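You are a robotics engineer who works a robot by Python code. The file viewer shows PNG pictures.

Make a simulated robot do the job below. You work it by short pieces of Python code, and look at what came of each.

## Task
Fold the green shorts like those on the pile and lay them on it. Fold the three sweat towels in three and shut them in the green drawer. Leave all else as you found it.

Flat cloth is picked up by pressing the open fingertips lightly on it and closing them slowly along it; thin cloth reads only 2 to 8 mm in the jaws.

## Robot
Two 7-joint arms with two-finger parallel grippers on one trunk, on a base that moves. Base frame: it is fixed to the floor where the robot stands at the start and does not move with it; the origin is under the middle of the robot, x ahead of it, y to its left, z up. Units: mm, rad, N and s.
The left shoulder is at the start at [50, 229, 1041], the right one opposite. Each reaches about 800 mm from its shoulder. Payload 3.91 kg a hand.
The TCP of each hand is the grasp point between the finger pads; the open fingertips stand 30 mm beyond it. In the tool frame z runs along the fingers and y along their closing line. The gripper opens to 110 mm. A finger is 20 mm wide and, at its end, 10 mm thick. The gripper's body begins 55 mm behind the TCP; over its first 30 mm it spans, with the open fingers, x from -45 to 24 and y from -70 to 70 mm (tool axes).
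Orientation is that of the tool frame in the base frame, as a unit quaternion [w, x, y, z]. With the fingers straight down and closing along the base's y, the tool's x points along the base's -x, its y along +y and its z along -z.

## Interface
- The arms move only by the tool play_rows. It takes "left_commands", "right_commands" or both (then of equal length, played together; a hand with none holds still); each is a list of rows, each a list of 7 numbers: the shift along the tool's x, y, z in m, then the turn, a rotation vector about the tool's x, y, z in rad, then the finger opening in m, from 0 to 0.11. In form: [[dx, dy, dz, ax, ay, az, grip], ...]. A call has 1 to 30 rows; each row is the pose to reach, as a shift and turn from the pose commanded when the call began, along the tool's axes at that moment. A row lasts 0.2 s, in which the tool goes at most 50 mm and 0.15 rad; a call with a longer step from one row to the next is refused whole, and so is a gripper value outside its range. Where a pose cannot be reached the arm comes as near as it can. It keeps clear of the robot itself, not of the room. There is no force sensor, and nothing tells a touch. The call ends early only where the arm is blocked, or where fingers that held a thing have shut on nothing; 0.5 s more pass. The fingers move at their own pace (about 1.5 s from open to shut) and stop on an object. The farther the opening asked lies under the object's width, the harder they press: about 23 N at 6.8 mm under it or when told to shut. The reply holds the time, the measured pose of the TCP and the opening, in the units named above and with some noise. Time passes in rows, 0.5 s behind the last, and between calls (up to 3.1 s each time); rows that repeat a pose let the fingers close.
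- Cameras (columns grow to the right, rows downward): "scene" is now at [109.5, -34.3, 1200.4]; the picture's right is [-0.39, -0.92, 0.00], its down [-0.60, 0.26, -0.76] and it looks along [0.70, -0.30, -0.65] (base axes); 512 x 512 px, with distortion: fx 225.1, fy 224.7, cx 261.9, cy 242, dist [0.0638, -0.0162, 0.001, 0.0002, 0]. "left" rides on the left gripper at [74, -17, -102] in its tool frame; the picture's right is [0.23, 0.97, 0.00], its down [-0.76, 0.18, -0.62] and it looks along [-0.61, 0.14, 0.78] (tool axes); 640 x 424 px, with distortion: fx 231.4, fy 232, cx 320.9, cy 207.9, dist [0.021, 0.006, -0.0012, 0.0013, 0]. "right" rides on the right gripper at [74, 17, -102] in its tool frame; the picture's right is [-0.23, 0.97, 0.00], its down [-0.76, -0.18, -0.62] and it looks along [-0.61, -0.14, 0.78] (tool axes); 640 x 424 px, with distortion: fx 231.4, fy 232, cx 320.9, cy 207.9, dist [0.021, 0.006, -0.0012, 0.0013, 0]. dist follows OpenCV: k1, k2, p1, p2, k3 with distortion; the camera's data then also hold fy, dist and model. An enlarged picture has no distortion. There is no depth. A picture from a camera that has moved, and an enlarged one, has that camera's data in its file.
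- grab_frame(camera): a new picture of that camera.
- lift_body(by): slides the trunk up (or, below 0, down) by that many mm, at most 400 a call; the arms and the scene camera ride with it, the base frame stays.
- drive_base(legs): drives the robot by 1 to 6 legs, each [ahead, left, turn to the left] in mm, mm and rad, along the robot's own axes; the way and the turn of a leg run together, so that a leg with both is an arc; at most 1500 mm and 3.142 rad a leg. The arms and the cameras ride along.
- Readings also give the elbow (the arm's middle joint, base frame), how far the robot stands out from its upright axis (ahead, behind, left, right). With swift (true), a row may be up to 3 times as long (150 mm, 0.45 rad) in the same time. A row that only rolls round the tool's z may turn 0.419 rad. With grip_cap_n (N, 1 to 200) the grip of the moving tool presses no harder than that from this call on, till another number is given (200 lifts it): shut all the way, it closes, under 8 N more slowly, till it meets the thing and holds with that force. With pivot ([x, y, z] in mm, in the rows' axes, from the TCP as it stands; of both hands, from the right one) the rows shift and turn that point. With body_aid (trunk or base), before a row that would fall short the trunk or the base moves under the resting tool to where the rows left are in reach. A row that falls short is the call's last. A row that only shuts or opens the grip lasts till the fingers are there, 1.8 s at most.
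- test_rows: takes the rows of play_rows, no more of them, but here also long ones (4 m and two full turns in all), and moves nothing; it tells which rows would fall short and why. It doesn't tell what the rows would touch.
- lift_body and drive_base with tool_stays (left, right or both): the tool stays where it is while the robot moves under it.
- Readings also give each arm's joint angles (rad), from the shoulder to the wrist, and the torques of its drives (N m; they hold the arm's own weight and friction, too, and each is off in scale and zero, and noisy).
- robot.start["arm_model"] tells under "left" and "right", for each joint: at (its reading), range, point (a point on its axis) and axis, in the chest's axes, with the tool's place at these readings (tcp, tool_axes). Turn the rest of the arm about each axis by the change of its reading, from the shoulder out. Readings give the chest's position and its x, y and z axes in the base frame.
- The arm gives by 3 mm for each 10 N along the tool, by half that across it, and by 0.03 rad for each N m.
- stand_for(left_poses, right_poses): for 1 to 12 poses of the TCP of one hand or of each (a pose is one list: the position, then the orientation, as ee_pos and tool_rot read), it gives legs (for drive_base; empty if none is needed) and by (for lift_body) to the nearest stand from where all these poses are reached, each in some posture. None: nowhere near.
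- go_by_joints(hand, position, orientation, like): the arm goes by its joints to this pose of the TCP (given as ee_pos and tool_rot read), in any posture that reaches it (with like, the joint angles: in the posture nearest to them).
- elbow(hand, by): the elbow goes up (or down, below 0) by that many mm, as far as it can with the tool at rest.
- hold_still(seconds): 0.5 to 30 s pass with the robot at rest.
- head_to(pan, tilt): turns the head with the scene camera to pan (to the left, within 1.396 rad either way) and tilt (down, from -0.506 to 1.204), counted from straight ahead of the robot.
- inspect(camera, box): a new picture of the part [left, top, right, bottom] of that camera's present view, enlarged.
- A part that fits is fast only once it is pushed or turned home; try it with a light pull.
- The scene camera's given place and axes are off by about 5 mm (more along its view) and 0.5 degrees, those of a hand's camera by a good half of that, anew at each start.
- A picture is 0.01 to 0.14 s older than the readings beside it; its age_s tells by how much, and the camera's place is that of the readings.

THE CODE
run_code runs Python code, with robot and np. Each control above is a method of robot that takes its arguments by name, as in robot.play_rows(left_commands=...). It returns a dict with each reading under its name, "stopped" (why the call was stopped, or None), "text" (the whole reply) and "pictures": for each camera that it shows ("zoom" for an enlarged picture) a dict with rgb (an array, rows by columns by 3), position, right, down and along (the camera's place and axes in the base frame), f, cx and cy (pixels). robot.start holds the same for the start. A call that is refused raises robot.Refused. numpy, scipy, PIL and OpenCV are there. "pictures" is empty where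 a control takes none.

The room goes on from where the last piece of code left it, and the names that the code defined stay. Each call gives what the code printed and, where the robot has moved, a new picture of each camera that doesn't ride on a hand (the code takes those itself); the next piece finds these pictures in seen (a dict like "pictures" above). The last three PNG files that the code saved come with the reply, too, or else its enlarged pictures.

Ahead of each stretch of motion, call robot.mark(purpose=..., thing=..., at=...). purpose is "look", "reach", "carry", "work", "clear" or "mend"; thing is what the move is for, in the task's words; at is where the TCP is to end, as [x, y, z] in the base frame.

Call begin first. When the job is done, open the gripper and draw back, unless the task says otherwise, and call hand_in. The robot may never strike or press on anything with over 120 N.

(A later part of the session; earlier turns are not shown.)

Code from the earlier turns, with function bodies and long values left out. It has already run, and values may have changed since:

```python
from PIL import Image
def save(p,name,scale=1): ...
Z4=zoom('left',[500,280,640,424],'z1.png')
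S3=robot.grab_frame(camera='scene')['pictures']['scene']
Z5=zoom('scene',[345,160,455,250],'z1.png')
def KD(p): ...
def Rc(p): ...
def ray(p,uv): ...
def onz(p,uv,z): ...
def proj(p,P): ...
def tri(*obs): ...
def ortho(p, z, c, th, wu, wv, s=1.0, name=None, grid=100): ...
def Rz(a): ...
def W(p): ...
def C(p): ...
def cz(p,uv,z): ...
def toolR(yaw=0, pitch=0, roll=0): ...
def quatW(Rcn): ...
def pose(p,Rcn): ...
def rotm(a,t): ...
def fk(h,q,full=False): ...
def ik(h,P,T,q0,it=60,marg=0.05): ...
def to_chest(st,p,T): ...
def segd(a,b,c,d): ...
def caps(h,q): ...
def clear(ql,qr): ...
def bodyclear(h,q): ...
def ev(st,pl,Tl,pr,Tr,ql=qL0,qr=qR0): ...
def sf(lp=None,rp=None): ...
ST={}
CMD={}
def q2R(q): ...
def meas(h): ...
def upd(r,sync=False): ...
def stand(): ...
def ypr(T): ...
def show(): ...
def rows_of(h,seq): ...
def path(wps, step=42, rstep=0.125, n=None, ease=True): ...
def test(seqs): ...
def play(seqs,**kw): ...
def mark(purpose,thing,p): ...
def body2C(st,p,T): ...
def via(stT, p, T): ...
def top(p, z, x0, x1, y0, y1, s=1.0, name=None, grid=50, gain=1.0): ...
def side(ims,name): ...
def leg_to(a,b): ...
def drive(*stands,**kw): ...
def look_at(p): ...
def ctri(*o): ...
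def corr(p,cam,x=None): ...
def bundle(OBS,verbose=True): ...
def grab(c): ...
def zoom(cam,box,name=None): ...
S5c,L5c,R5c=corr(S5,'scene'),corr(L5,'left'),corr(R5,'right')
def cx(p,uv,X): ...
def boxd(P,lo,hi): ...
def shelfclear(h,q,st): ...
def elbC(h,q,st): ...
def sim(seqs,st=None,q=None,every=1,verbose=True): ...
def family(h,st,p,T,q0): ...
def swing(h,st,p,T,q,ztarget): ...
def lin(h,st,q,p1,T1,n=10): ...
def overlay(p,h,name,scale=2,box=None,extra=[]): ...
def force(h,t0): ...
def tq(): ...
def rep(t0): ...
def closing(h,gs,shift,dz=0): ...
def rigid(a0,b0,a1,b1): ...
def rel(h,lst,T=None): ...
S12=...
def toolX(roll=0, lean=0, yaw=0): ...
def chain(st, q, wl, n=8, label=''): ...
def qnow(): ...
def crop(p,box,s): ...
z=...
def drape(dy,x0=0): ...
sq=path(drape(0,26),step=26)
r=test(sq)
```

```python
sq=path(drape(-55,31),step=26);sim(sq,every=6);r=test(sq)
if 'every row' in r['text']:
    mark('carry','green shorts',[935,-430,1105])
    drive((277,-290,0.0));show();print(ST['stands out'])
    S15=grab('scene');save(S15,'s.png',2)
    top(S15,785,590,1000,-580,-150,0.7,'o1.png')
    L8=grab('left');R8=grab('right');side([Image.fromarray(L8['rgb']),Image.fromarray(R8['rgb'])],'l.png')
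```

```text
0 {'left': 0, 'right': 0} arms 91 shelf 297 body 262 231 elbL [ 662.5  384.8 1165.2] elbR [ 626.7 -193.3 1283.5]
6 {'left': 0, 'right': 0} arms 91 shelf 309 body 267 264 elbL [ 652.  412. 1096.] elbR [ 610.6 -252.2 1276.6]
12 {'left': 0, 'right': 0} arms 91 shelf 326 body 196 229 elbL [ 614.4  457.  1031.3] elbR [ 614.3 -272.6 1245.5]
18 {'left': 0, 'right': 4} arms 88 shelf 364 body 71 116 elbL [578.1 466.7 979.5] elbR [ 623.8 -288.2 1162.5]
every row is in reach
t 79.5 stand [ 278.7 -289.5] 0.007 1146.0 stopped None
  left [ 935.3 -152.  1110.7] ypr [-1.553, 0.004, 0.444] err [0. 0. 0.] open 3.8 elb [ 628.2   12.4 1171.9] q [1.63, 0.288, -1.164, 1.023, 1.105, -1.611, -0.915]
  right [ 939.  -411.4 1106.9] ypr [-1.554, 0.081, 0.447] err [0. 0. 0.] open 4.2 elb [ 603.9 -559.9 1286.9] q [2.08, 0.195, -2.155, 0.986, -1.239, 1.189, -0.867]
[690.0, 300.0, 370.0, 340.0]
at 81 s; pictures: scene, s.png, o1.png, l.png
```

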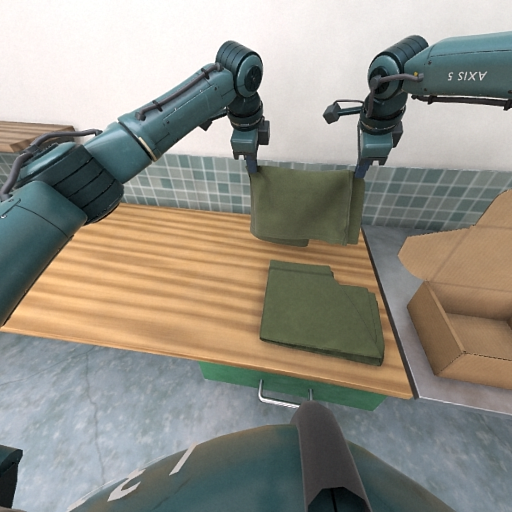

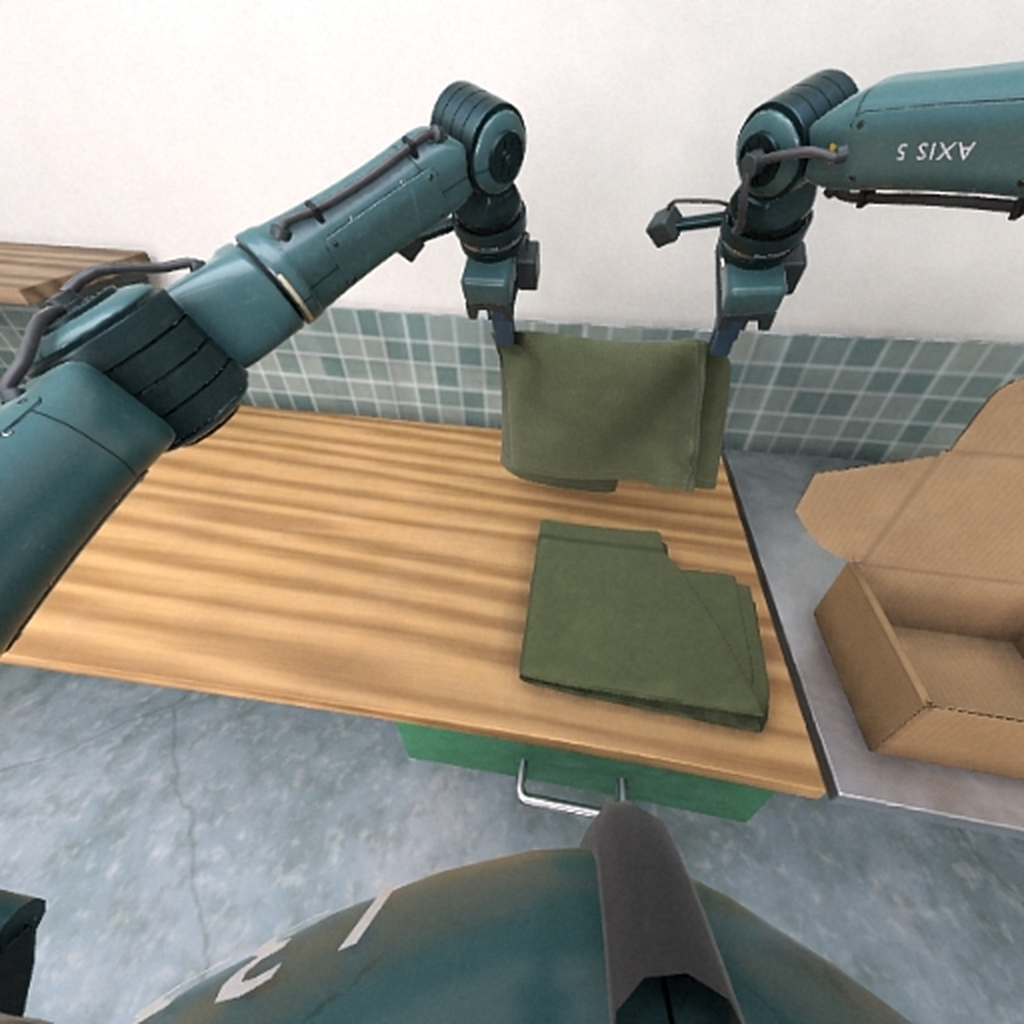

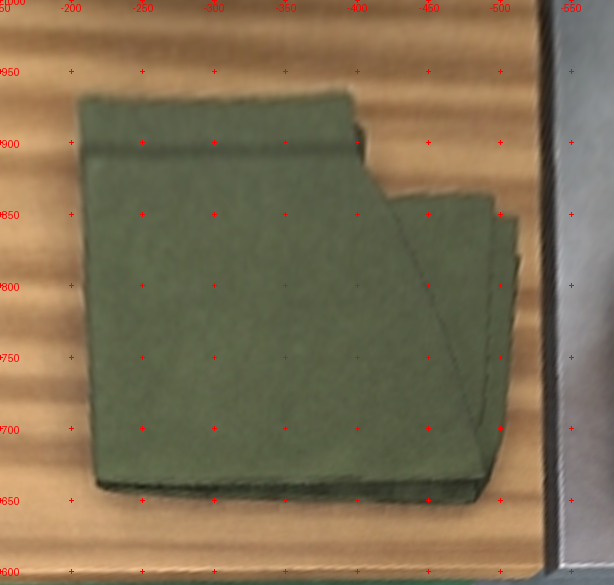

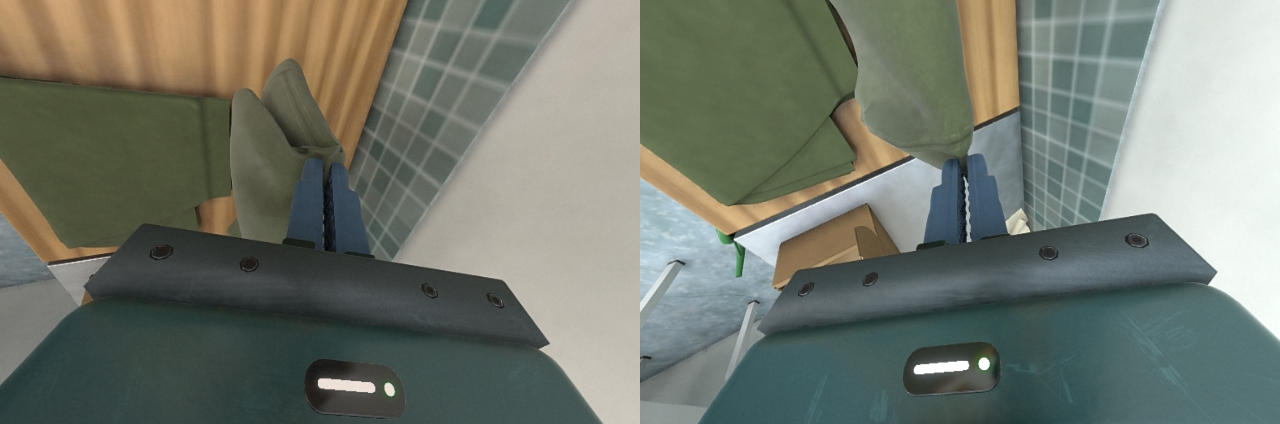

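```python
wl=[(946,1098,0.45,8),(944,1066,0.47,0),(885,1001,0.52,0),(784,910,0.58,0),(707,850,0.66,0),(661,824,0.74,0)]
wp={'left':[([x,-216+d,z+4],toolX(r_),0) for x,z,r_,d in wl],'right':[([x,-476+d,z],toolX(r_,-0.08),0) for x,z,r_,d in wl]}
sq=path(wp,step=24);print(len(sq['left']));sim(sq,every=6);r=test(sq)
if 'every row' in r['text']:
    mark('carry','green shorts',[661,-476,824])
    play(sq);show()
    S16=grab('scene');save(S16,'s.png',2)
    top(S16,800,590,1000,-580,-150,0.7,'o1.png')
    L8=grab('left');R8=grab('right');side([Image.fromarray(L8['rgb']),Image.fromarray(R8['rgb'])],'l.png')
```

```text
21
0 {'left': 0, 'right': 0} arms 91 shelf 630 body 256 230 elbL [ 631.6   -4.7 1174.4] elbR [ 602.4 -571.4 1285.8]
6 {'left': 0, 'right': 0} arms 91 shelf 612 body 265 263 elbL [ 628.2   12.  1118.4] elbR [ 585.5 -632.7 1280.8]
12 {'left': 0, 'right': 0} arms 91 shelf 584 body 221 248 elbL [ 596.6   66.6 1057. ] elbR [ 576.2 -656.3 1275.9]
18 {'left': 0, 'right': 0} arms 91 shelf 595 body 99 139 elbL [559.2  84.5 998.5] elbR [ 593.3 -677.7 1188.8]
20 {'left': 0, 'right': 4} arms 87 shelf 602 body 71 115 elbL [550.9  83.7 985.4] elbR [ 599.4 -671.8 1167.1]
every row is in reach
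t 85.4 stand [ 278.6 -290.2] 0.007 1147.1 stopped None
  left [ 661.  -216.3  830. ] ypr [-1.578, 0.001, 0.747] err [ 0.  -0.3  2. ] open 3.8 elb [549.5  84.3 986.1] q [0.955, 0.545, -1.669, 2.201, 0.154, -1.63, 0.087]
  right [ 661.3 -474.3  824.8] ypr [-1.571, 0.069, 0.74] err [0.3 1.7 0.8] open 4.2 elb [ 599.6 -673.  1168. ] q [1.71, 0.562, -2.546, 2.325, -2.866, 1.328, 0.723]
at 85 s; pictures: scene, s.png, o1.png, l.png
```

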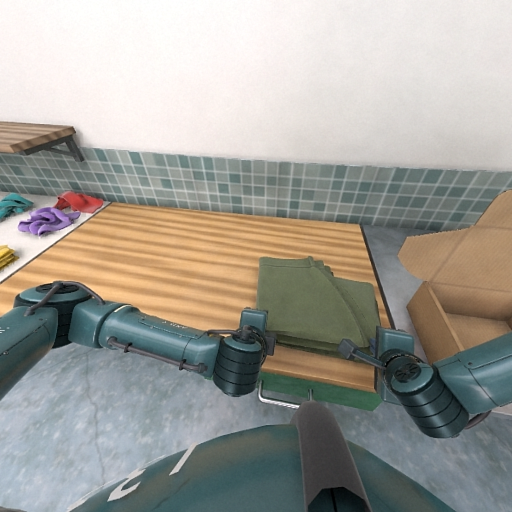

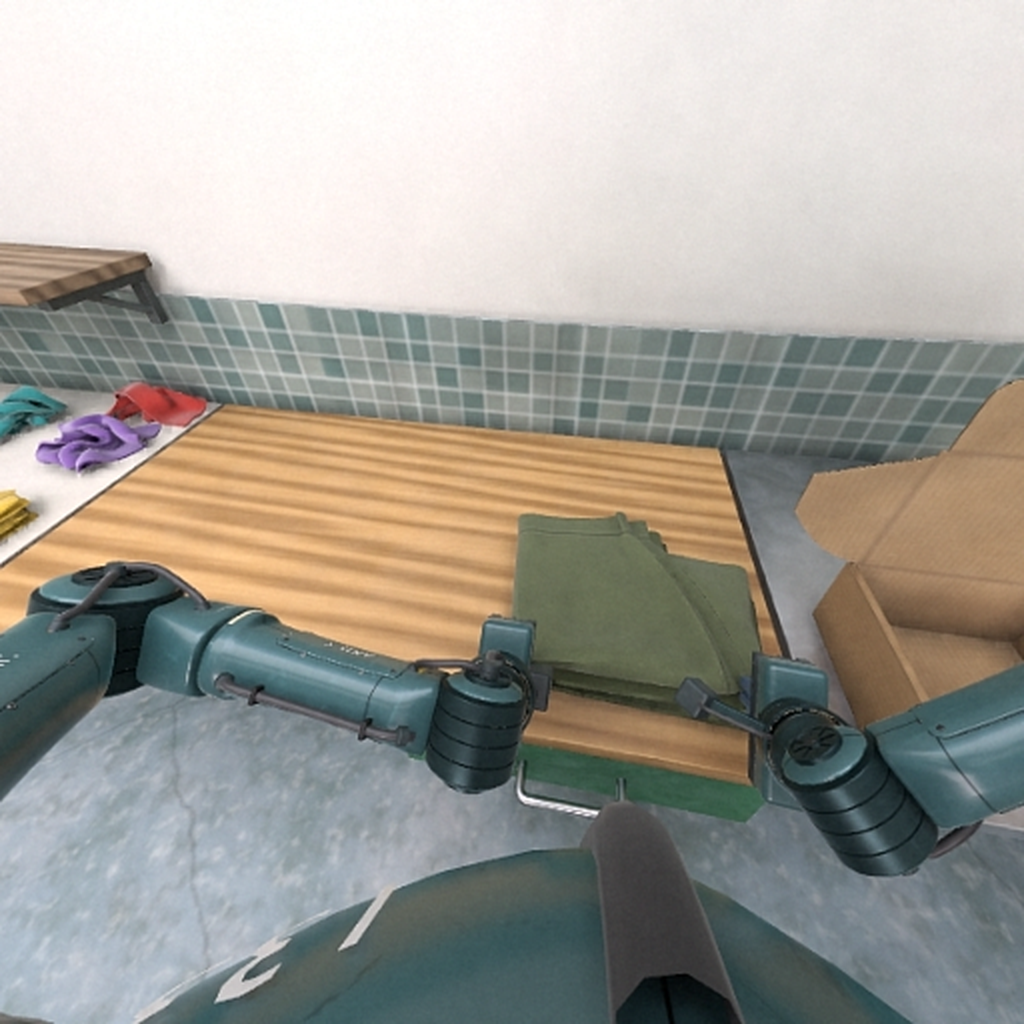

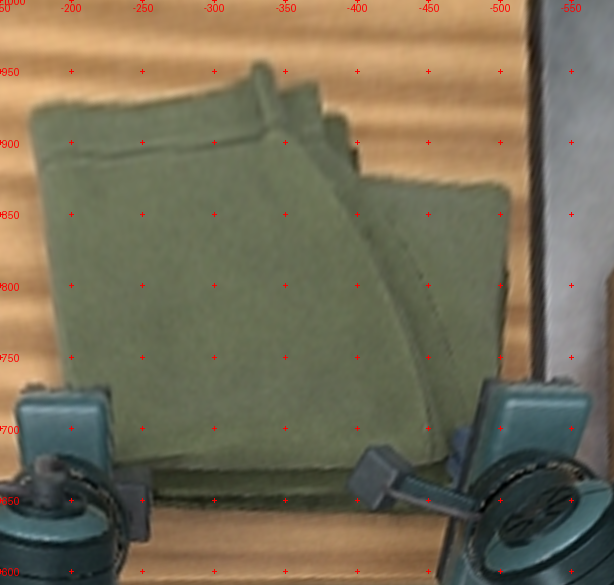

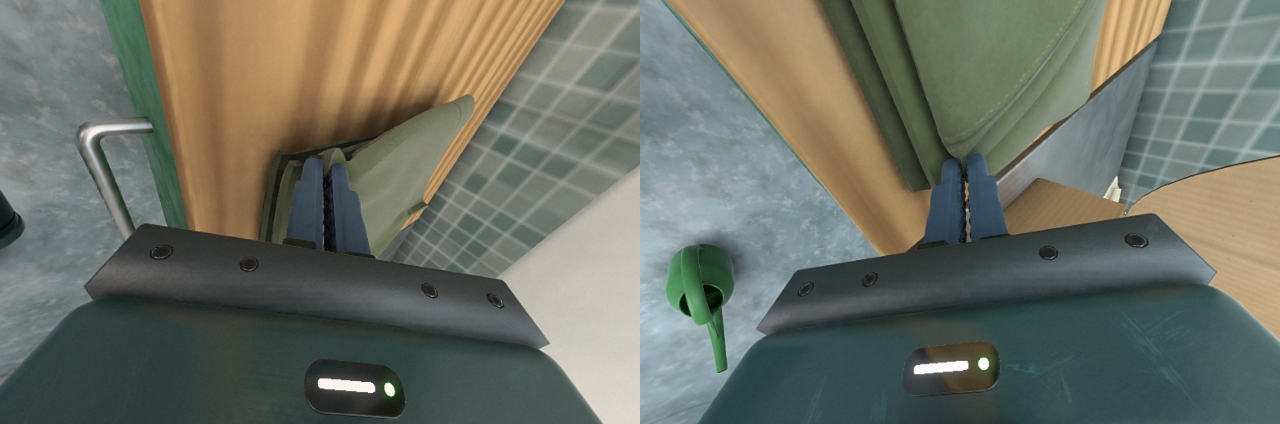

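```python
sq=path({'left':[([657,-220,831],toolX(0.68),0)],'right':[([646,-480,824],toolX(0.64,-0.05),0)]},step=7,n=3)
r=test(sq)
if 'every row' in r['text']:
    mark('carry','green shorts',[646,-480,824])
    play(sq);show()
    S16=grab('scene');top(S16,800,590,1000,-580,-150,0.7,'o1.png')
    Tl_,Tr_=toolX(0.6),toolX(0.58,-0.05)
    sq2={'left':[(CMD['left'][0]+[0,0,3],CMD['left'][1],0.022)]+[(CMD['left'][0]+d,toolX(r_),0.024) for d,r_ in[([-10,0,14],0.66),([-22,2,34],0.6),([-26,6,62],0.5),([-22,10,92],0.4)]],
     'right':[(CMD['right'][0]+[0,0,3],CMD['right'][1],0.022)]+[(CMD['right'][0]+d,toolX(r_,-0.05),0.024) for d,r_ in[([-9,-2,14],0.62),([-18,-3,34],0.56),([-20,-3,62],0.46),([-16,0,92],0.36)]]}
    r=test(sq2)
```

```text
every row is in reach
t 86.5 stand [ 278.5 -289.9] 0.007 1145.7 stopped None
  left [ 657.  -220.3  831.6] ypr [-1.573, 0.003, 0.689] err [ 0.  -0.3  0.6] open 3.8 elb [552.9  81.1 986.1] q [0.962, 0.531, -1.637, 2.204, 0.239, -1.646, 0.072]
  right [ 646.9 -478.3  824.3] ypr [-1.573, 0.039, 0.643] err [0.9 1.7 0.3] open 4.3 elb [ 580.2 -702.  1163.2] q [1.703, 0.679, -2.489, 2.363, -2.805, 1.251, 0.588]
every row is in reach
at 87 s; pictures: scene, o1.png
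```

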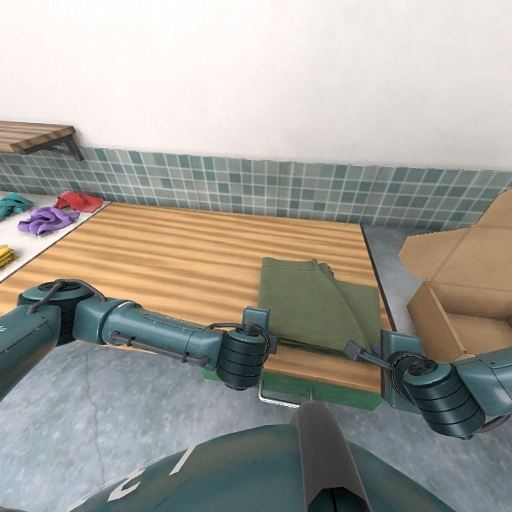

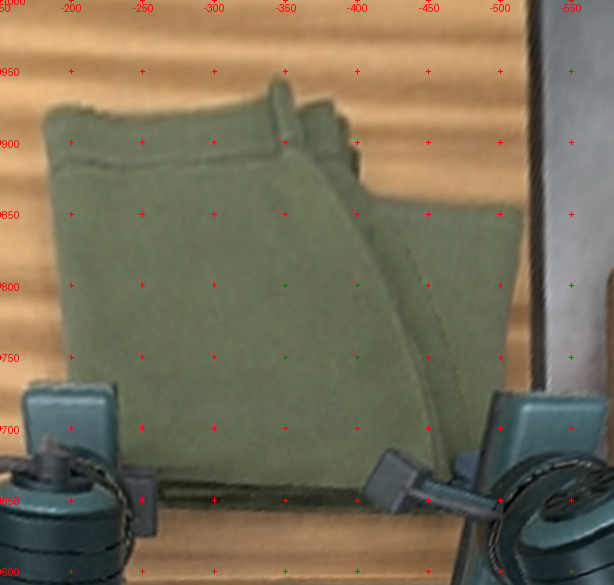

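```python
mark('clear','green shorts',sq2['right'][-1][0])
sq2={h:[s[0],s[0]]+s[1:] for h,s in sq2.items()}
play(sq2);show()
S17=grab('scene');z=zoom('scene',[235,230,405,400],'z1.png');top(z,800,590,1000,-580,-150,0.7,'o1.png')
L8=grab('left');R8=grab('right');side([Image.fromarray(L8['rgb']),Image.fromarray(R8['rgb'])],'l.png')
```

```text
t 88.3 stand [ 278.5 -290.1] 0.007 1146.1 stopped None
  left [ 635.  -209.8  923.3] ypr [-1.574, -0.001, 0.397] err [0.  0.2 0.3] open 23.8 elb [ 579.4   84.1 1037. ] q [1.148, 0.541, -1.363, 2.314, 0.88, -1.829, 0.024]
  right [ 630.2 -479.4  916.3] ypr [-1.566, 0.05, 0.359] err [0.2 0.6 0.3] open 24.3 elb [ 530.2 -749.5 1199.9] q [1.888, 0.899, -2.142, 2.452, -2.07, 1.274, 0.08]
at 88 s; pictures: scene, z1.png, o1.png, l.png
```

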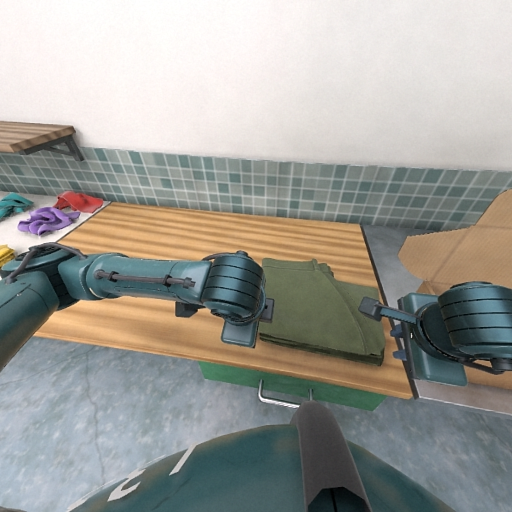

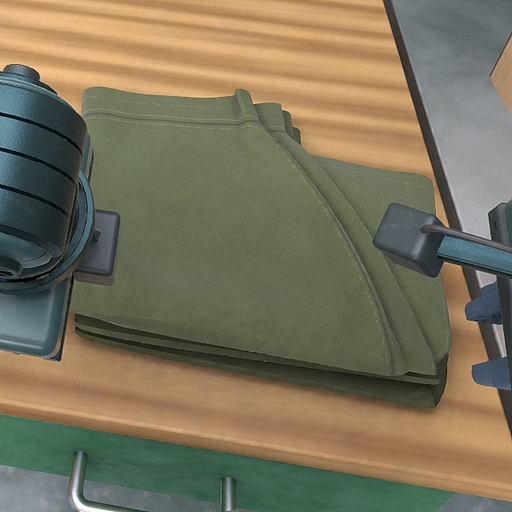

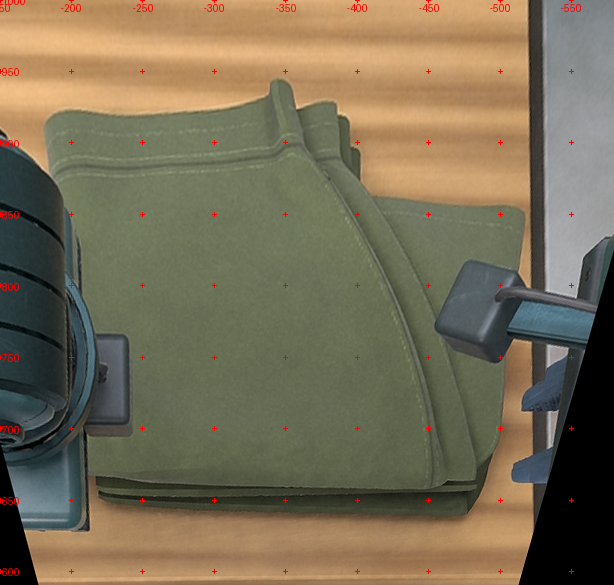

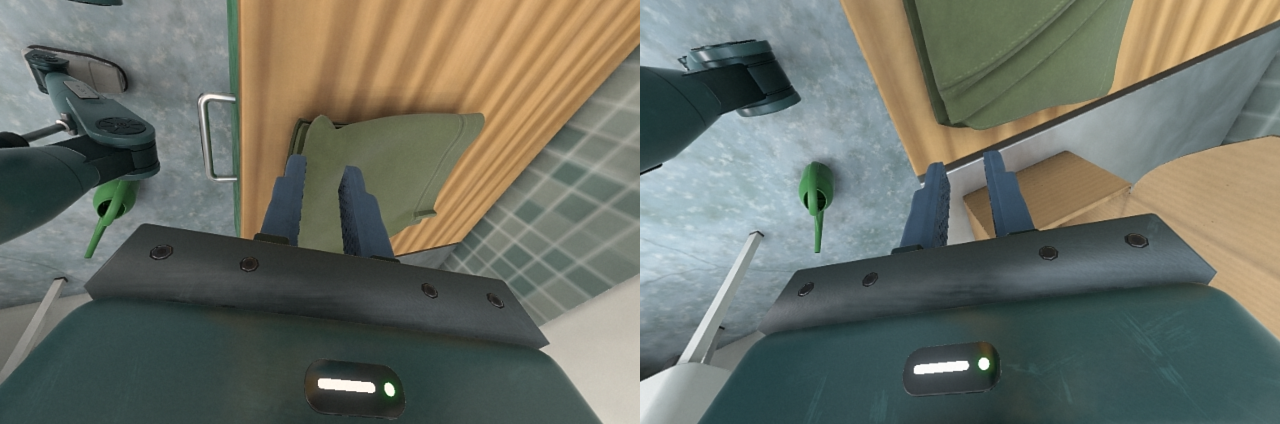

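```python
a=zoom('left',[270,80,500,260],'z1.png');b=zoom('left',[0,0,280,280],'z2.png')
print('handle',cz(L8,(203,98),677),cz(L8,(209,178),677),cz(L8,(233,97),677),cz(L8,(236,178),677))
print('knee',ctri((L8,(160,150)),(R8,(160,92))), 'foot',cz(L8,(128,78),20),cz(L8,(25,50),20))
print('can',cz(R8,(175,162),60),ctri((R8,(178,250)),(L8,(87,257))))
```

```text
handle [ 584.1 -236.8  677. ] [ 582.7 -352.6  677. ] [ 618.6 -231.2  677. ] [ 621.7 -353.6  677. ]
knee (array([ 471.7, -466.3,  381. ]), [11.9, 11.9]) foot [ 389.2 -407.8   20. ] [ 191.8 -379.4   20. ]
can [ 289.7 -723.6   60. ] (array([ 166.6, -978.4,  231.4]), [8.9, 8.9])
at 88 s; pictures: z1.png, z2.png
```

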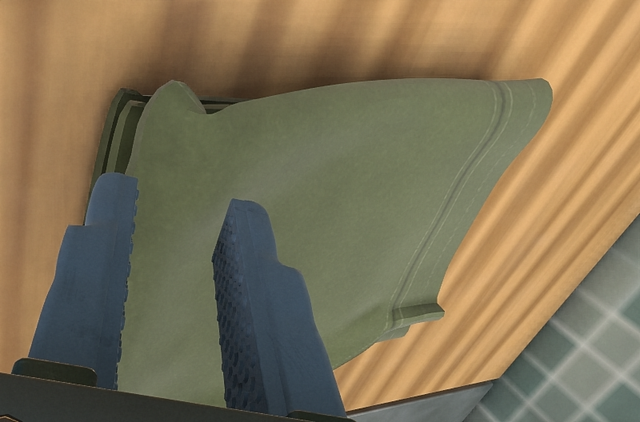

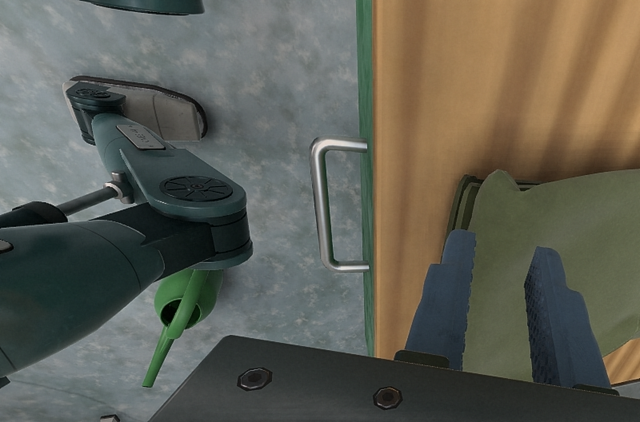

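```python
print('plant table edge',[C(onz(corr(S3,'scene'),np.array(uv)/2,z_)) for uv in[(447,488),(300,660),(30,1010)] for z_ in(700,760)])
s5=(80,-20,0,1146)
for roll in (0.95,):
  Th=toolX(roll)
  q=chain(s5,qnow(),[{'left':([500,200,980],toolR(0,0)),'right':([500,-294,860],toolX(0.6))},{'right':([520,-294,725],Th)},{'right':([576,-294,682],Th)},{'right':([436,-294,682],Th)},{'right':([296,-294,682],Th)},{'right':([255,-294,715],Th)},{'right':([300,-294,850],toolX(0.5))},{'right':([480,-240,980],toolR(0,0))}])
```

```text
plant table edge [array([-417.6, 1261.5,  700. ]), array([-369.4, 1129.9,  760. ]), array([-424.5,  585.6,  700. ]), array([-375.5,  530.8,  760. ]), array([-406.3,  221.1,  700. ]), array([-359.3,  207.7,  760. ])]
 arms 129 body [113, 151] l q [1.12, 0.83, -0.93, 1.97, 1.4, -1.96, 1.01] elb [ 335.   426.1 1060.1] r q [1.75, 1.16, -2.29, 2.26, -2.57, 0.95, -0.06] elb [ 266.6 -527.7 1157.7]
   short 19.270428911020996
 arms 314 body [-50] r q [-0.16, -0.35, 0.45, 1.88, -2.78, 0.79, -2.33] elb [ 101.5 -151.2  852.6]
 arms 316 body [-47] r q [0.01, -0.28, 0.46, 1.57, -2.79, 0.65, -2.35] elb [ 151.6 -172.4  845.8]
 arms 321 body [-38] r q [-0.44, -0.3, 0.39, 1.9, -2.53, 0.61, -2.46] elb [  20.6 -164.8  867.7]
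 arms 322 body [-17] r q [-0.93, -0.13, 0.24, 2.03, -2.05, 0.3, -2.69] elb [-104.7 -214.1  945.5]
 arms 334 body [59] r q [-1.1, -0.16, 0.26, 2.15, -1.83, 0.31, -2.88] elb [-135.1 -205.6  990. ]
   short 78.12194111504535
 arms 314 body [27] r q [-0.66, 0.15, 0.34, 2.46, -2.7, 1.36, -1.68] elb [ -42.  -301.8  892.8]
   short 5.896921718652161
 arms 261 body [139] r q [1.1, 0.86, -0.91, 2.05, -1.72, 1.96, -2.08] elb [ 326.4 -473.6 1059.7]
at 88 s; pictures: none, as the robot has not moved
```

```python
def longrows(h,stT,wl,g=0.03):
    return [via(stT,p,T)+(g,) for p,T in wl]
for s5 in [(80,-20,0,1146),(60,-120,0,1146),(40,-200,0,1146),(100,20,-0.4,1146),(60,-100,-0.4,1146)]:
  for roll,yw in ((0.75,0),(0.9,0)):
    Th=toolX(roll,0,yw)
    wl=[([520,-294,860],toolX(0.6)),([540,-294,720],Th),([574,-294,685],Th),([436,-294,685],Th),([296,-294,685],Th),([268,-294,715],Th),([330,-294,860],toolX(0.4))]
    q=qnow()['right'];out=[]
    for p,T in wl:
        import io,contextlib
        with contextlib.redirect_stdout(io.StringIO()): L=lin('right',s5,q,p,T,8)
        q=L[-1];out.append(np.round(q[[2,4,5]],1).tolist()+[round(min(bodyclear('right',x) for x in L))])
    r=robot.test_rows(right_commands=rows_of('right',longrows('right',s5,wl)))
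    print(s5,roll,out,r['text'][:200])
```

```text
(80, -20, 0, 1146) 0.75 [[-2.3, -2.5, 0.9, 153], [-0.0, -2.8, 0.9, 154], [-0.4, -2.8, 0.7, 182], [0.4, -2.8, 0.9, -51], [0.4, -2.5, 0.7, -42], [0.4, -2.4, 0.7, 16], [0.3, -2.8, 1.8, 14]] right hand would fall short: row 2, 3, 4, 5, 6, 7 (row 2: joint 5 at its end (1 is at the shoulder); short by 48.0 mm and 0.052 rad; the last pose is in reach with the trunk moved by 100.0 mm; with bo
(80, -20, 0, 1146) 0.9 [[-2.3, -2.5, 0.9, 153], [0.5, -2.8, 0.8, -45], [0.6, -2.8, 0.7, -43], [0.4, -2.6, 0.7, -51], [0.3, -2.2, 0.5, -36], [0.3, -2.1, 0.5, 37], [0.3, -2.8, 1.8, 17]] right hand would fall short: row 2, 3, 4, 5, 6, 7 (row 2: joint 5 at its end (1 is at the shoulder); short by 90.0 mm and 0.192 rad; the last pose is in reach with the trunk moved by 100.0 mm; with bo
(60, -120, 0, 1146) 0.75 [[-2.2, -2.5, 1.1, 148], [-2.5, -2.8, 0.9, 198], [-2.5, -2.8, 0.8, 210], [-2.5, -2.8, 1.2, 115], [-2.5, -2.8, 1.7, -20], [-2.5, -2.8, 1.9, -46], [-2.1, -2.4, 1.4, -29]] right hand would fall short: row 2, 3, 4, 5, 6, 7 (row 2: joint 3, 5 at its end (1 is at the shoulder); short by 36.0 mm and 0.035 rad; the last pose is in reach with the trunk moved by 100.0 mm; with
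(60, -120, 0, 1146) 0.9 [[-2.2, -2.5, 1.1, 148], [-2.5, -2.8, 1.1, 191], [-2.5, -2.8, 0.9, 195], [-2.5, -2.8, 1.4, 92], [-2.5, -2.8, 1.9, -42], [-2.5, -2.8, 2.0, -60], [-2.1, -2.4, 1.4, -43]] right hand would fall short: row 2, 3, 4, 5, 6, 7 (row 2: joint 3, 5 at its end (1 is at the shoulder); short by 70.0 mm and 0.157 rad; the last pose is in reach with the trunk moved by 100.0 mm; with
(40, -200, 0, 1146) 0.75 [[-2.1, -2.4, 1.1, 145], [-2.3, -2.8, 1.0, 189], [-2.3, -2.8, 0.9, 195], [-2.5, -2.8, 1.2, 95], [-2.5, -2.8, 1.7, -37], [-2.5, -2.8, 1.8, -65], [-2.2, -2.3, 1.4, -52]] right hand would fall short: row 4, 5, 6, 7 (row 4: joint 3, 5 at its end (1 is at the shoulder); short by 35.0 mm and 0.017 rad; another posture of the arm reaches the last pose; with body_aid the ro
(40, -200, 0, 1146) 0.9 [[-2.1, -2.4, 1.1, 145], [-2.5, -2.8, 1.1, 176], [-2.5, -2.8, 0.9, 182], [-2.5, -2.8, 1.4, 78], [-2.5, -2.8, 1.8, -57], [-2.5, -2.8, 1.9, -83], [-2.2, -2.3, 1.4, -70]] right hand would fall short: row 2, 3, 4, 5, 6, 7 (row 2: joint 3, 5 at its end (1 is at the shoulder); short by 13.0 mm and 0.035 rad; another posture of the arm reaches the last pose; with body_aid 
(100, 20, -0.4, 1146) 0.75 [[-2.1, -2.3, 0.7, 152], [-1.1, -2.8, 0.8, 221], [-1.1, -2.8, 0.6, 216], [-0.1, -2.8, 0.9, 59], [-0.0, -2.7, 0.7, 63], [0.0, -2.6, 0.8, 93], [-0.1, -2.8, 1.9, 90]] right hand would fall short: row 4, 5 (row 4: joint 5 at its end (1 is at the shoulder); short by 86.0 mm and 0.0 rad; another posture of the arm reaches the last pose; with body_aid the robot looks f
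(100, 20, -0.4, 1146) 0.9 [[-2.1, -2.3, 0.7, 152], [-0.2, -2.8, 0.8, 61], [-0.1, -2.8, 0.6, 60], [-0.1, -2.7, 0.7, 52], [-0.1, -2.5, 0.5, 70], [-0.0, -2.5, 0.5, 93], [-0.1, -2.8, 1.9, 96]] right hand would fall short: row 2, 3, 4 (row 2: joint 5 at its end (1 is at the shoulder); short by 41.0 mm and 0.087 rad; another posture of the arm reaches the last pose; with body_aid the robot lo
(60, -100, -0.4, 1146) 0.75 [[-2.1, -2.3, 0.9, 143], [-2.4, -2.8, 0.7, 204], [-2.4, -2.8, 0.6, 207], [-2.5, -2.8, 0.9, 132], [-2.5, -2.8, 1.3, 17], [-2.5, -2.8, 1.5, -8], [-2.4, -2.3, 0.9, 3]] right hand would fall short: row 4, 5, 6, 7 (row 4: joint 5 at its end (1 is at the shoulder); short by 114.0 mm and 0.0 rad; another posture of the arm reaches the last pose; with body_aid the robot 
(60, -100, -0.4, 1146) 0.9 [[-2.1, -2.3, 0.9, 143], [-2.5, -2.8, 0.8, 195], [-2.5, -2.8, 0.6, 192], [-2.5, -2.8, 1.0, 117], [-2.5, -2.8, 1.5, -7], [-2.5, -2.8, 1.6, -33], [-2.4, -2.3, 0.9, -19]] right hand would fall short: row 2, 3, 4, 5, 6, 7 (row 2: joint 5 at its end (1 is at the shoulder); short by 46.0 mm and 0.105 rad; another posture of the arm reaches the last pose; with body_aid the
at 88 s; pictures: scene
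```

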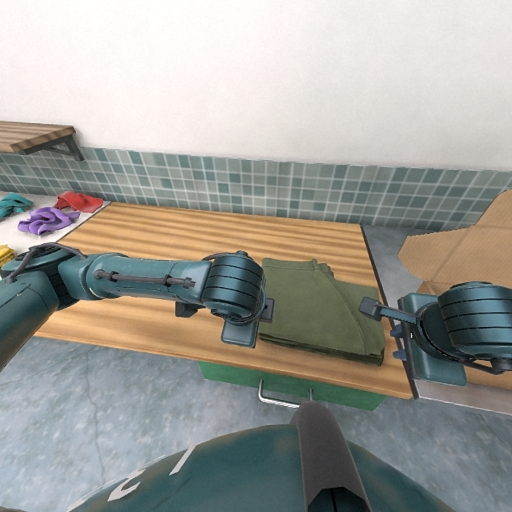

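```python
for s5 in [(60,-20,0,1040),(60,-120,0,1040),(40,-60,0,980),(80,0,-0.3,1040),(60,-60,-0.3,1000)]:
  for roll in (0.8,):
    def hp(X,r_): return ([X-12*np.sin(r_),-294,677+12*np.cos(r_)],toolX(r_))
    wl=[([480,-294,800],toolX(0.6)),([540,-294,720],toolX(roll)),hp(583,roll),hp(500,0.6),hp(400,0.35),hp(300,0.2),([290,-294,760],toolX(0.2)),([400,-260,900],toolX(0.1))]
    q=qnow()['right'];out=[]
    for p,T in wl:
        with contextlib.redirect_stdout(io.StringIO()): L=lin('right',s5,q,p,T,8)
        q=L[-1];out.append(np.round(q[[2,3,4,5]],1).tolist()+[round(min(bodyclear('right',x) for x in L))])
    r=robot.test_rows(right_commands=rows_of('right',longrows('right',s5,wl)))
    print(s5,roll,out,r['text'][:120])
```

```text
(60, -20, 0, 1040) 0.8 [[-2.3, 2.3, -2.4, 1.0, 150], [-0.8, 2.0, -2.8, 1.0, 224], [-0.9, 1.8, -2.8, 0.9, 253], [-0.9, 2.1, -2.7, 1.1, 234], [-1.0, 2.3, -2.5, 1.2, 194], [-1.0, 2.5, -2.5, 1.2, 149], [-1.1, 2.5, -2.1, 1.3, 153], [-0.9, 2.3, -1.6, 1.9, 188]] right hand would fall short: row 3, 7, 8 (row 3: joint 5 at its end (1 is at the shoulder); short by 25.0 mm and 0.0 rad
(60, -120, 0, 1040) 0.8 [[-2.1, 2.3, -2.4, 1.2, 143], [-2.5, 2.0, -2.8, 1.0, 165], [-2.5, 1.8, -2.8, 0.9, 197], [-2.5, 2.1, -2.7, 1.0, 177], [-2.5, 2.3, -2.5, 1.0, 129], [-2.5, 2.5, -2.5, 1.1, 77], [-1.8, 2.5, -2.2, 1.5, 79], [-1.4, 2.3, -1.5, 1.7, 93]] right hand would fall short: row 7, 8 (row 7: joint 4 at its end (1 is at the shoulder); short by 68.0 mm and 0.0 rad; a
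(40, -60, 0, 980) 0.8 [[-2.1, 2.3, -2.2, 1.1, 149], [-2.2, 2.1, -2.7, 1.0, 213], [-2.2, 1.9, -2.7, 0.9, 242], [-2.2, 2.1, -2.5, 1.0, 224], [-2.3, 2.4, -2.3, 1.1, 179], [-1.9, 2.5, -2.2, 1.3, 154], [-1.4, 2.5, -1.8, 1.5, 156], [-1.2, 2.2, -1.4, 1.9, 168]] right hand would fall short: row 6, 7, 8 (row 6: joint 4 at its end (1 is at the shoulder); short by 41.0 mm and 0.052 r
(80, 0, -0.3, 1040) 0.8 [[-2.1, 2.1, -2.3, 0.9, 149], [-2.1, 1.9, -2.8, 0.8, 221], [-2.0, 1.7, -2.8, 0.7, 247], [-2.1, 1.9, -2.6, 0.8, 231], [-2.2, 2.1, -2.4, 0.9, 193], [-2.3, 2.4, -2.4, 1.0, 138], [-2.1, 2.5, -2.1, 1.2, 133], [-1.8, 2.1, -1.4, 1.4, 149]] right hand would fall short: row 7 (row 7: joint 4 at its end (1 is at the shoulder); short by 8.0 mm and 0.0 rad; anoth
(60, -60, -0.3, 1000) 0.8 [[-2.0, 2.1, -2.2, 1.0, 145], [-2.1, 1.9, -2.7, 0.9, 196], [-2.1, 1.7, -2.7, 0.8, 224], [-2.1, 1.9, -2.5, 0.9, 206], [-2.2, 2.2, -2.2, 1.0, 163], [-2.3, 2.4, -2.2, 1.1, 112], [-2.0, 2.5, -1.9, 1.3, 111], [-1.7, 2.0, -1.3, 1.5, 126]] right hand would fall short: row 7 (row 7: joint 4 at its end (1 is at the shoulder); short by 19.0 mm and 0.0 rad; anot
at 88 s; pictures: scene
```

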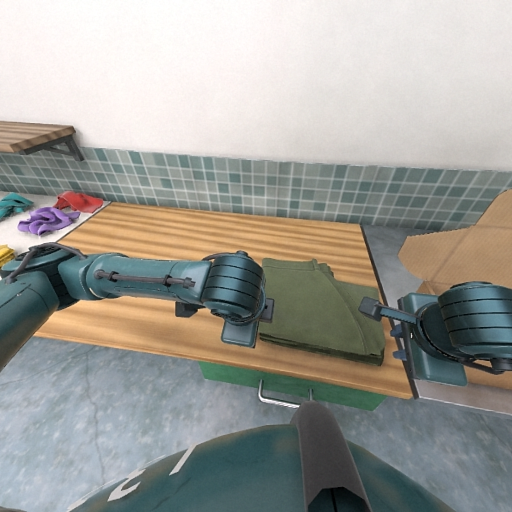

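```python
Z5c=corr(Z5,'scene');Z4c=corr(Z4,'left')
print(ctri((Z5c,(237,354)),(Z4c,(533,238))),ctri((Z5c,(180,301)),(Z4c,(612,278))),ctri((Z5c,(232,365)),(Z4c,(535,226))))
for zz in (760,850,900):
    print(zz,[cz(Z5c,uv,zz) for uv in[(237,354),(180,301),(367,311),(130,259),(283,264),(93,227),(232,231),(55,206)]])
mark('reach','green drawer',[530,-294,730])
drive((52,0,-0.28));upd(robot.lift_body(by=-120),True);show()
look_at([620,-250,700])
S18=grab('scene');save(S18,'s.png',2)
```

```text
(array([ 609.9, 1614. ,  760.2]), [4.2, 4.2]) (array([ 608.6, 1854.7,  764.2]), [4.1, 4.1]) (array([ 593.5, 1579.2,  757.1]), [5.4, 5.4])
760 [array([ 603.9, 1601.5,  760. ]), array([ 607.8, 1855.6,  760. ]), array([ 864.3, 1846.4,  760. ]), array([ 603.5, 2120.9,  760. ]), array([ 852.8, 2128.8,  760. ]), array([ 601.5, 2380.9,  760. ]), array([ 857.4, 2389.7,  760. ]), array([ 571.1, 2584.2,  760. ])]
850 [array([ 488.9, 1313.2,  850. ]), array([ 492. , 1518.4,  850. ]), array([ 699.2, 1511. ,  850. ]), array([ 488.6, 1732.6,  850. ]), array([ 689.8, 1739. ,  850. ]), array([ 487. , 1942.5,  850. ]), array([ 693.6, 1949.7,  850. ]), array([ 462.4, 2106.7,  850. ])]
900 [array([ 425., 1153.,  900.]), array([ 427.7, 1331. ,  900. ]), array([ 607.4, 1324.6,  900. ]), array([ 424.7, 1516.9,  900. ]), array([ 599.3, 1522.4,  900. ]), array([ 423.3, 1699. ,  900. ]), array([ 602.6, 1705.2,  900. ]), array([ 402. , 1841.5,  900. ])]
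t 93.2 stand [50.3 -6.6] -0.276 1026.7 stopped None
  left [414.6 -29.2 803.6] ypr [-1.857, -0.001, 0.403] err [0. 0. 0.] open 23.8 elb [443.7 268.4 916.9] q [1.147, 0.541, -1.367, 2.318, 0.871, -1.827, 0.026]
  right [ 335.2 -287.3  795.8] ypr [-1.851, 0.05, 0.361] err [0. 0. 0.] open 24.3 elb [ 164.3 -517.8 1080.1] q [1.883, 0.901, -2.143, 2.45, -2.079, 1.274, 0.082]
at 94 s; pictures: scene, s.png
```

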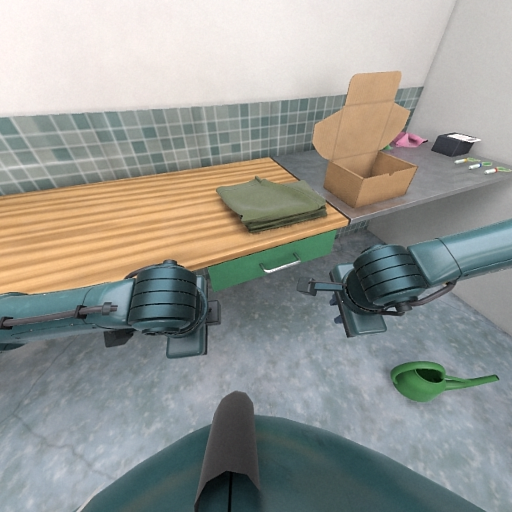

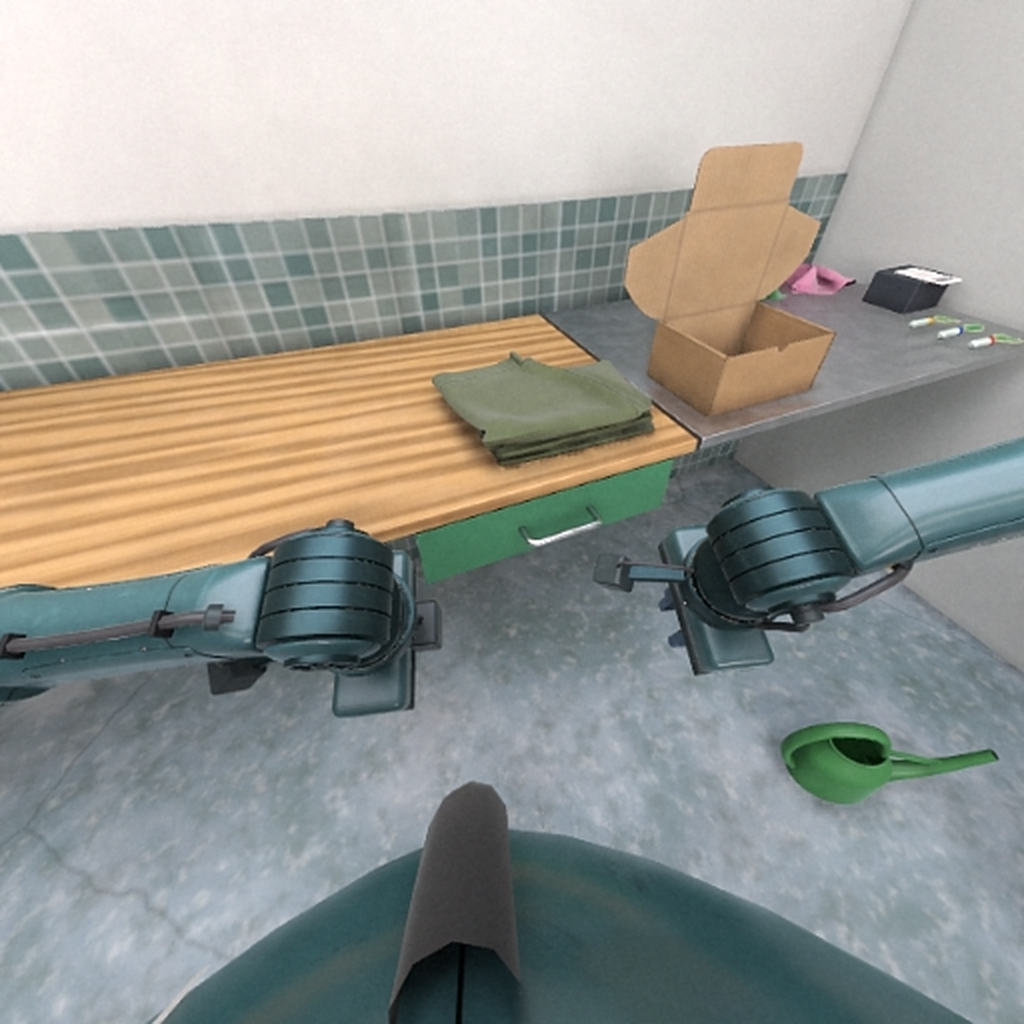

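```python
zp=zoom('scene',[205,160,345,300],'z1.png')
def hp(X,r_,u=-294,z=677): return (np.array([X-12*np.sin(r_),u,z+12*np.cos(r_)]),toolX(r_))
pl,Tl=body2C(stand(),[440,215,-90],toolR(0,0))
sq=path({'left':[([440,20,860],toolX(0.2,0,0.3),0.04),(pl,Tl,0.05)],'right':[([450,-292,770],toolX(0.6,0,-0.1),0.032),([535,-294,722],toolX(0.8),0.034)]},rstep=0.14)
sim(sq,every=4);r=test(sq)
if 'every row' in r['text']:
    mark('reach','green drawer',[535,-294,722])
    play(sq);show()
    R19=grab('right');overlay(R19,'right','r.png',2,None,extra=[[583,-237,677],[583,-294,677],[583,-353,677],[616,-233,677],[616,-354,677]])
```

```text
0 {'left': 0, 'right': 0} arms 107 shelf 575 body 99 151 elbL [443.5 270.  918.3] elbR [ 168.4 -516.9 1077.7]
4 {'left': 0, 'right': 0} arms 147 shelf 552 body 146 203 elbL [449.7 291.9 958.2] elbR [ 192.4 -507.  1058.8]
8 {'left': 0, 'right': 0} arms 189 shelf 539 body 189 239 elbL [443.1 324.6 989.3] elbR [ 215.8 -493.6 1037.7]
12 {'left': 0, 'right': 0} arms 245 shelf 535 body 234 256 elbL [ 437.2  341.3 1010.9] elbR [ 226.  -485.8 1011.7]
13 {'left': 0, 'right': 0} arms 252 shelf 535 body 240 257 elbL [ 437.   341.9 1012.9] elbR [ 225.8 -485.7 1008.6]
every row is in reach
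t 97.7 stand [50.4 -6.7] -0.276 1026.7 stopped None
  left [532.7  80.9 935.8] ypr [-0.272, -0.002, -0.001] err [ 0.4  0.7 -0.9] open 49.0 elb [ 432.1  351.5 1042. ] q [1.616, 0.846, -1.311, 1.833, 1.681, -1.848, 1.011]
  right [ 535.1 -294.3  721.6] ypr [-1.574, -0.003, 0.803] err [ 0.1 -0.3 -0.4] open 32.6 elb [ 225.8 -485.3 1009.2] q [1.541, 0.689, -2.11, 1.824, -2.738, 0.749, 0.0]
at 98 s; pictures: scene, z1.png, r.png
```

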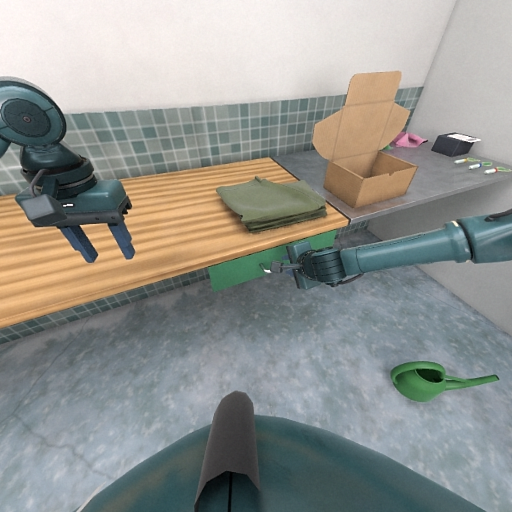

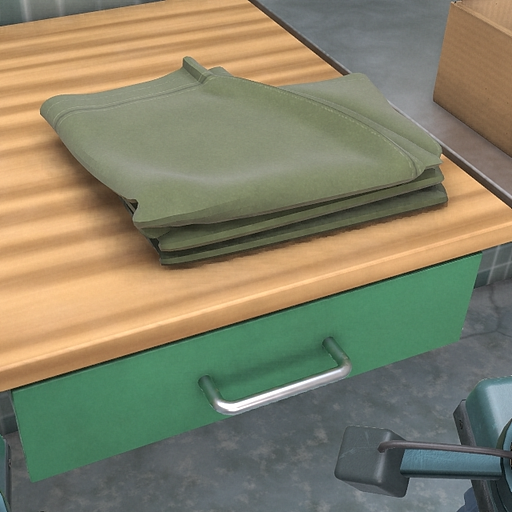

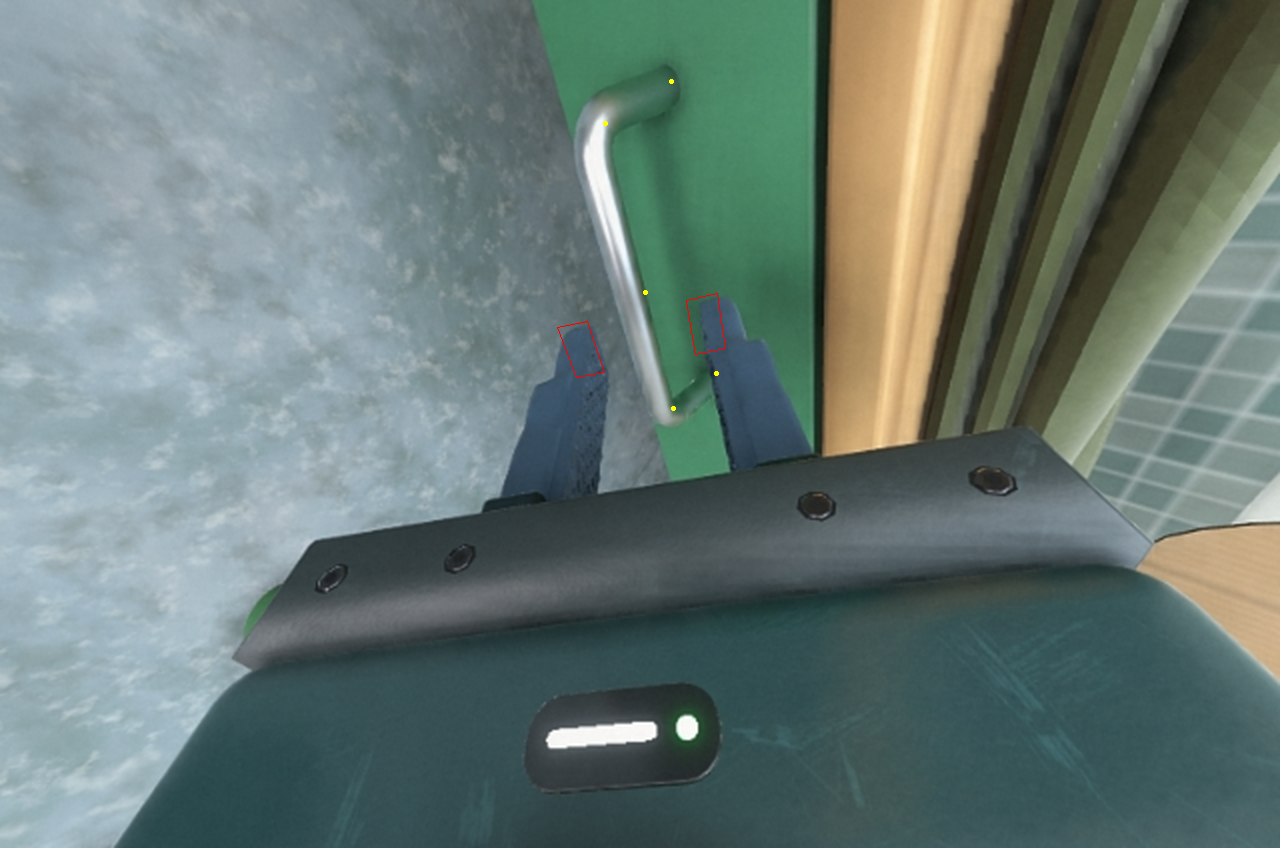

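```python
print(cz(R19,(632/2,292/2),677),cz(R19,(596/2,160/2),677),cz(R19,(660/2,390/2),677))
p,T=hp(578,0.78)
sq=path({'right':[(p,T,0.032)]},step=22)
sq['right']+=[(p,T,0.0)]
r=test(sq)
if 'every row' in r['text']:
    mark('reach','green drawer',p)
    play(sq);show();t0=tq()
    R19=grab('right');overlay(R19,'right','r.png',2)
```

```text
[ 576.5 -290.9  677. ] [ 575.8 -245.3  677. ] [ 577.9 -338.8  677. ]
every row is in reach
t 99.6 stand [50.3 -6.7] -0.276 1026.7 stopped None
  left [532.4  80.7 935.7] ypr [-0.274, -0.002, -0.001] err [ 0.1  0.5 -1. ] open 49.0 elb [ 432.1  351.5 1042. ] q [1.616, 0.846, -1.311, 1.833, 1.681, -1.848, 1.009]
  right [ 567.  -293.5  682.2] ypr [-1.563, 0.005, 0.774] err [-2.6  0.5 -3.3] open 11.8 elb [ 250.4 -462.   987.3] q [1.461, 0.576, -2.107, 1.604, -2.702, 0.653, -0.037]
at 100 s; pictures: scene, r.png
```

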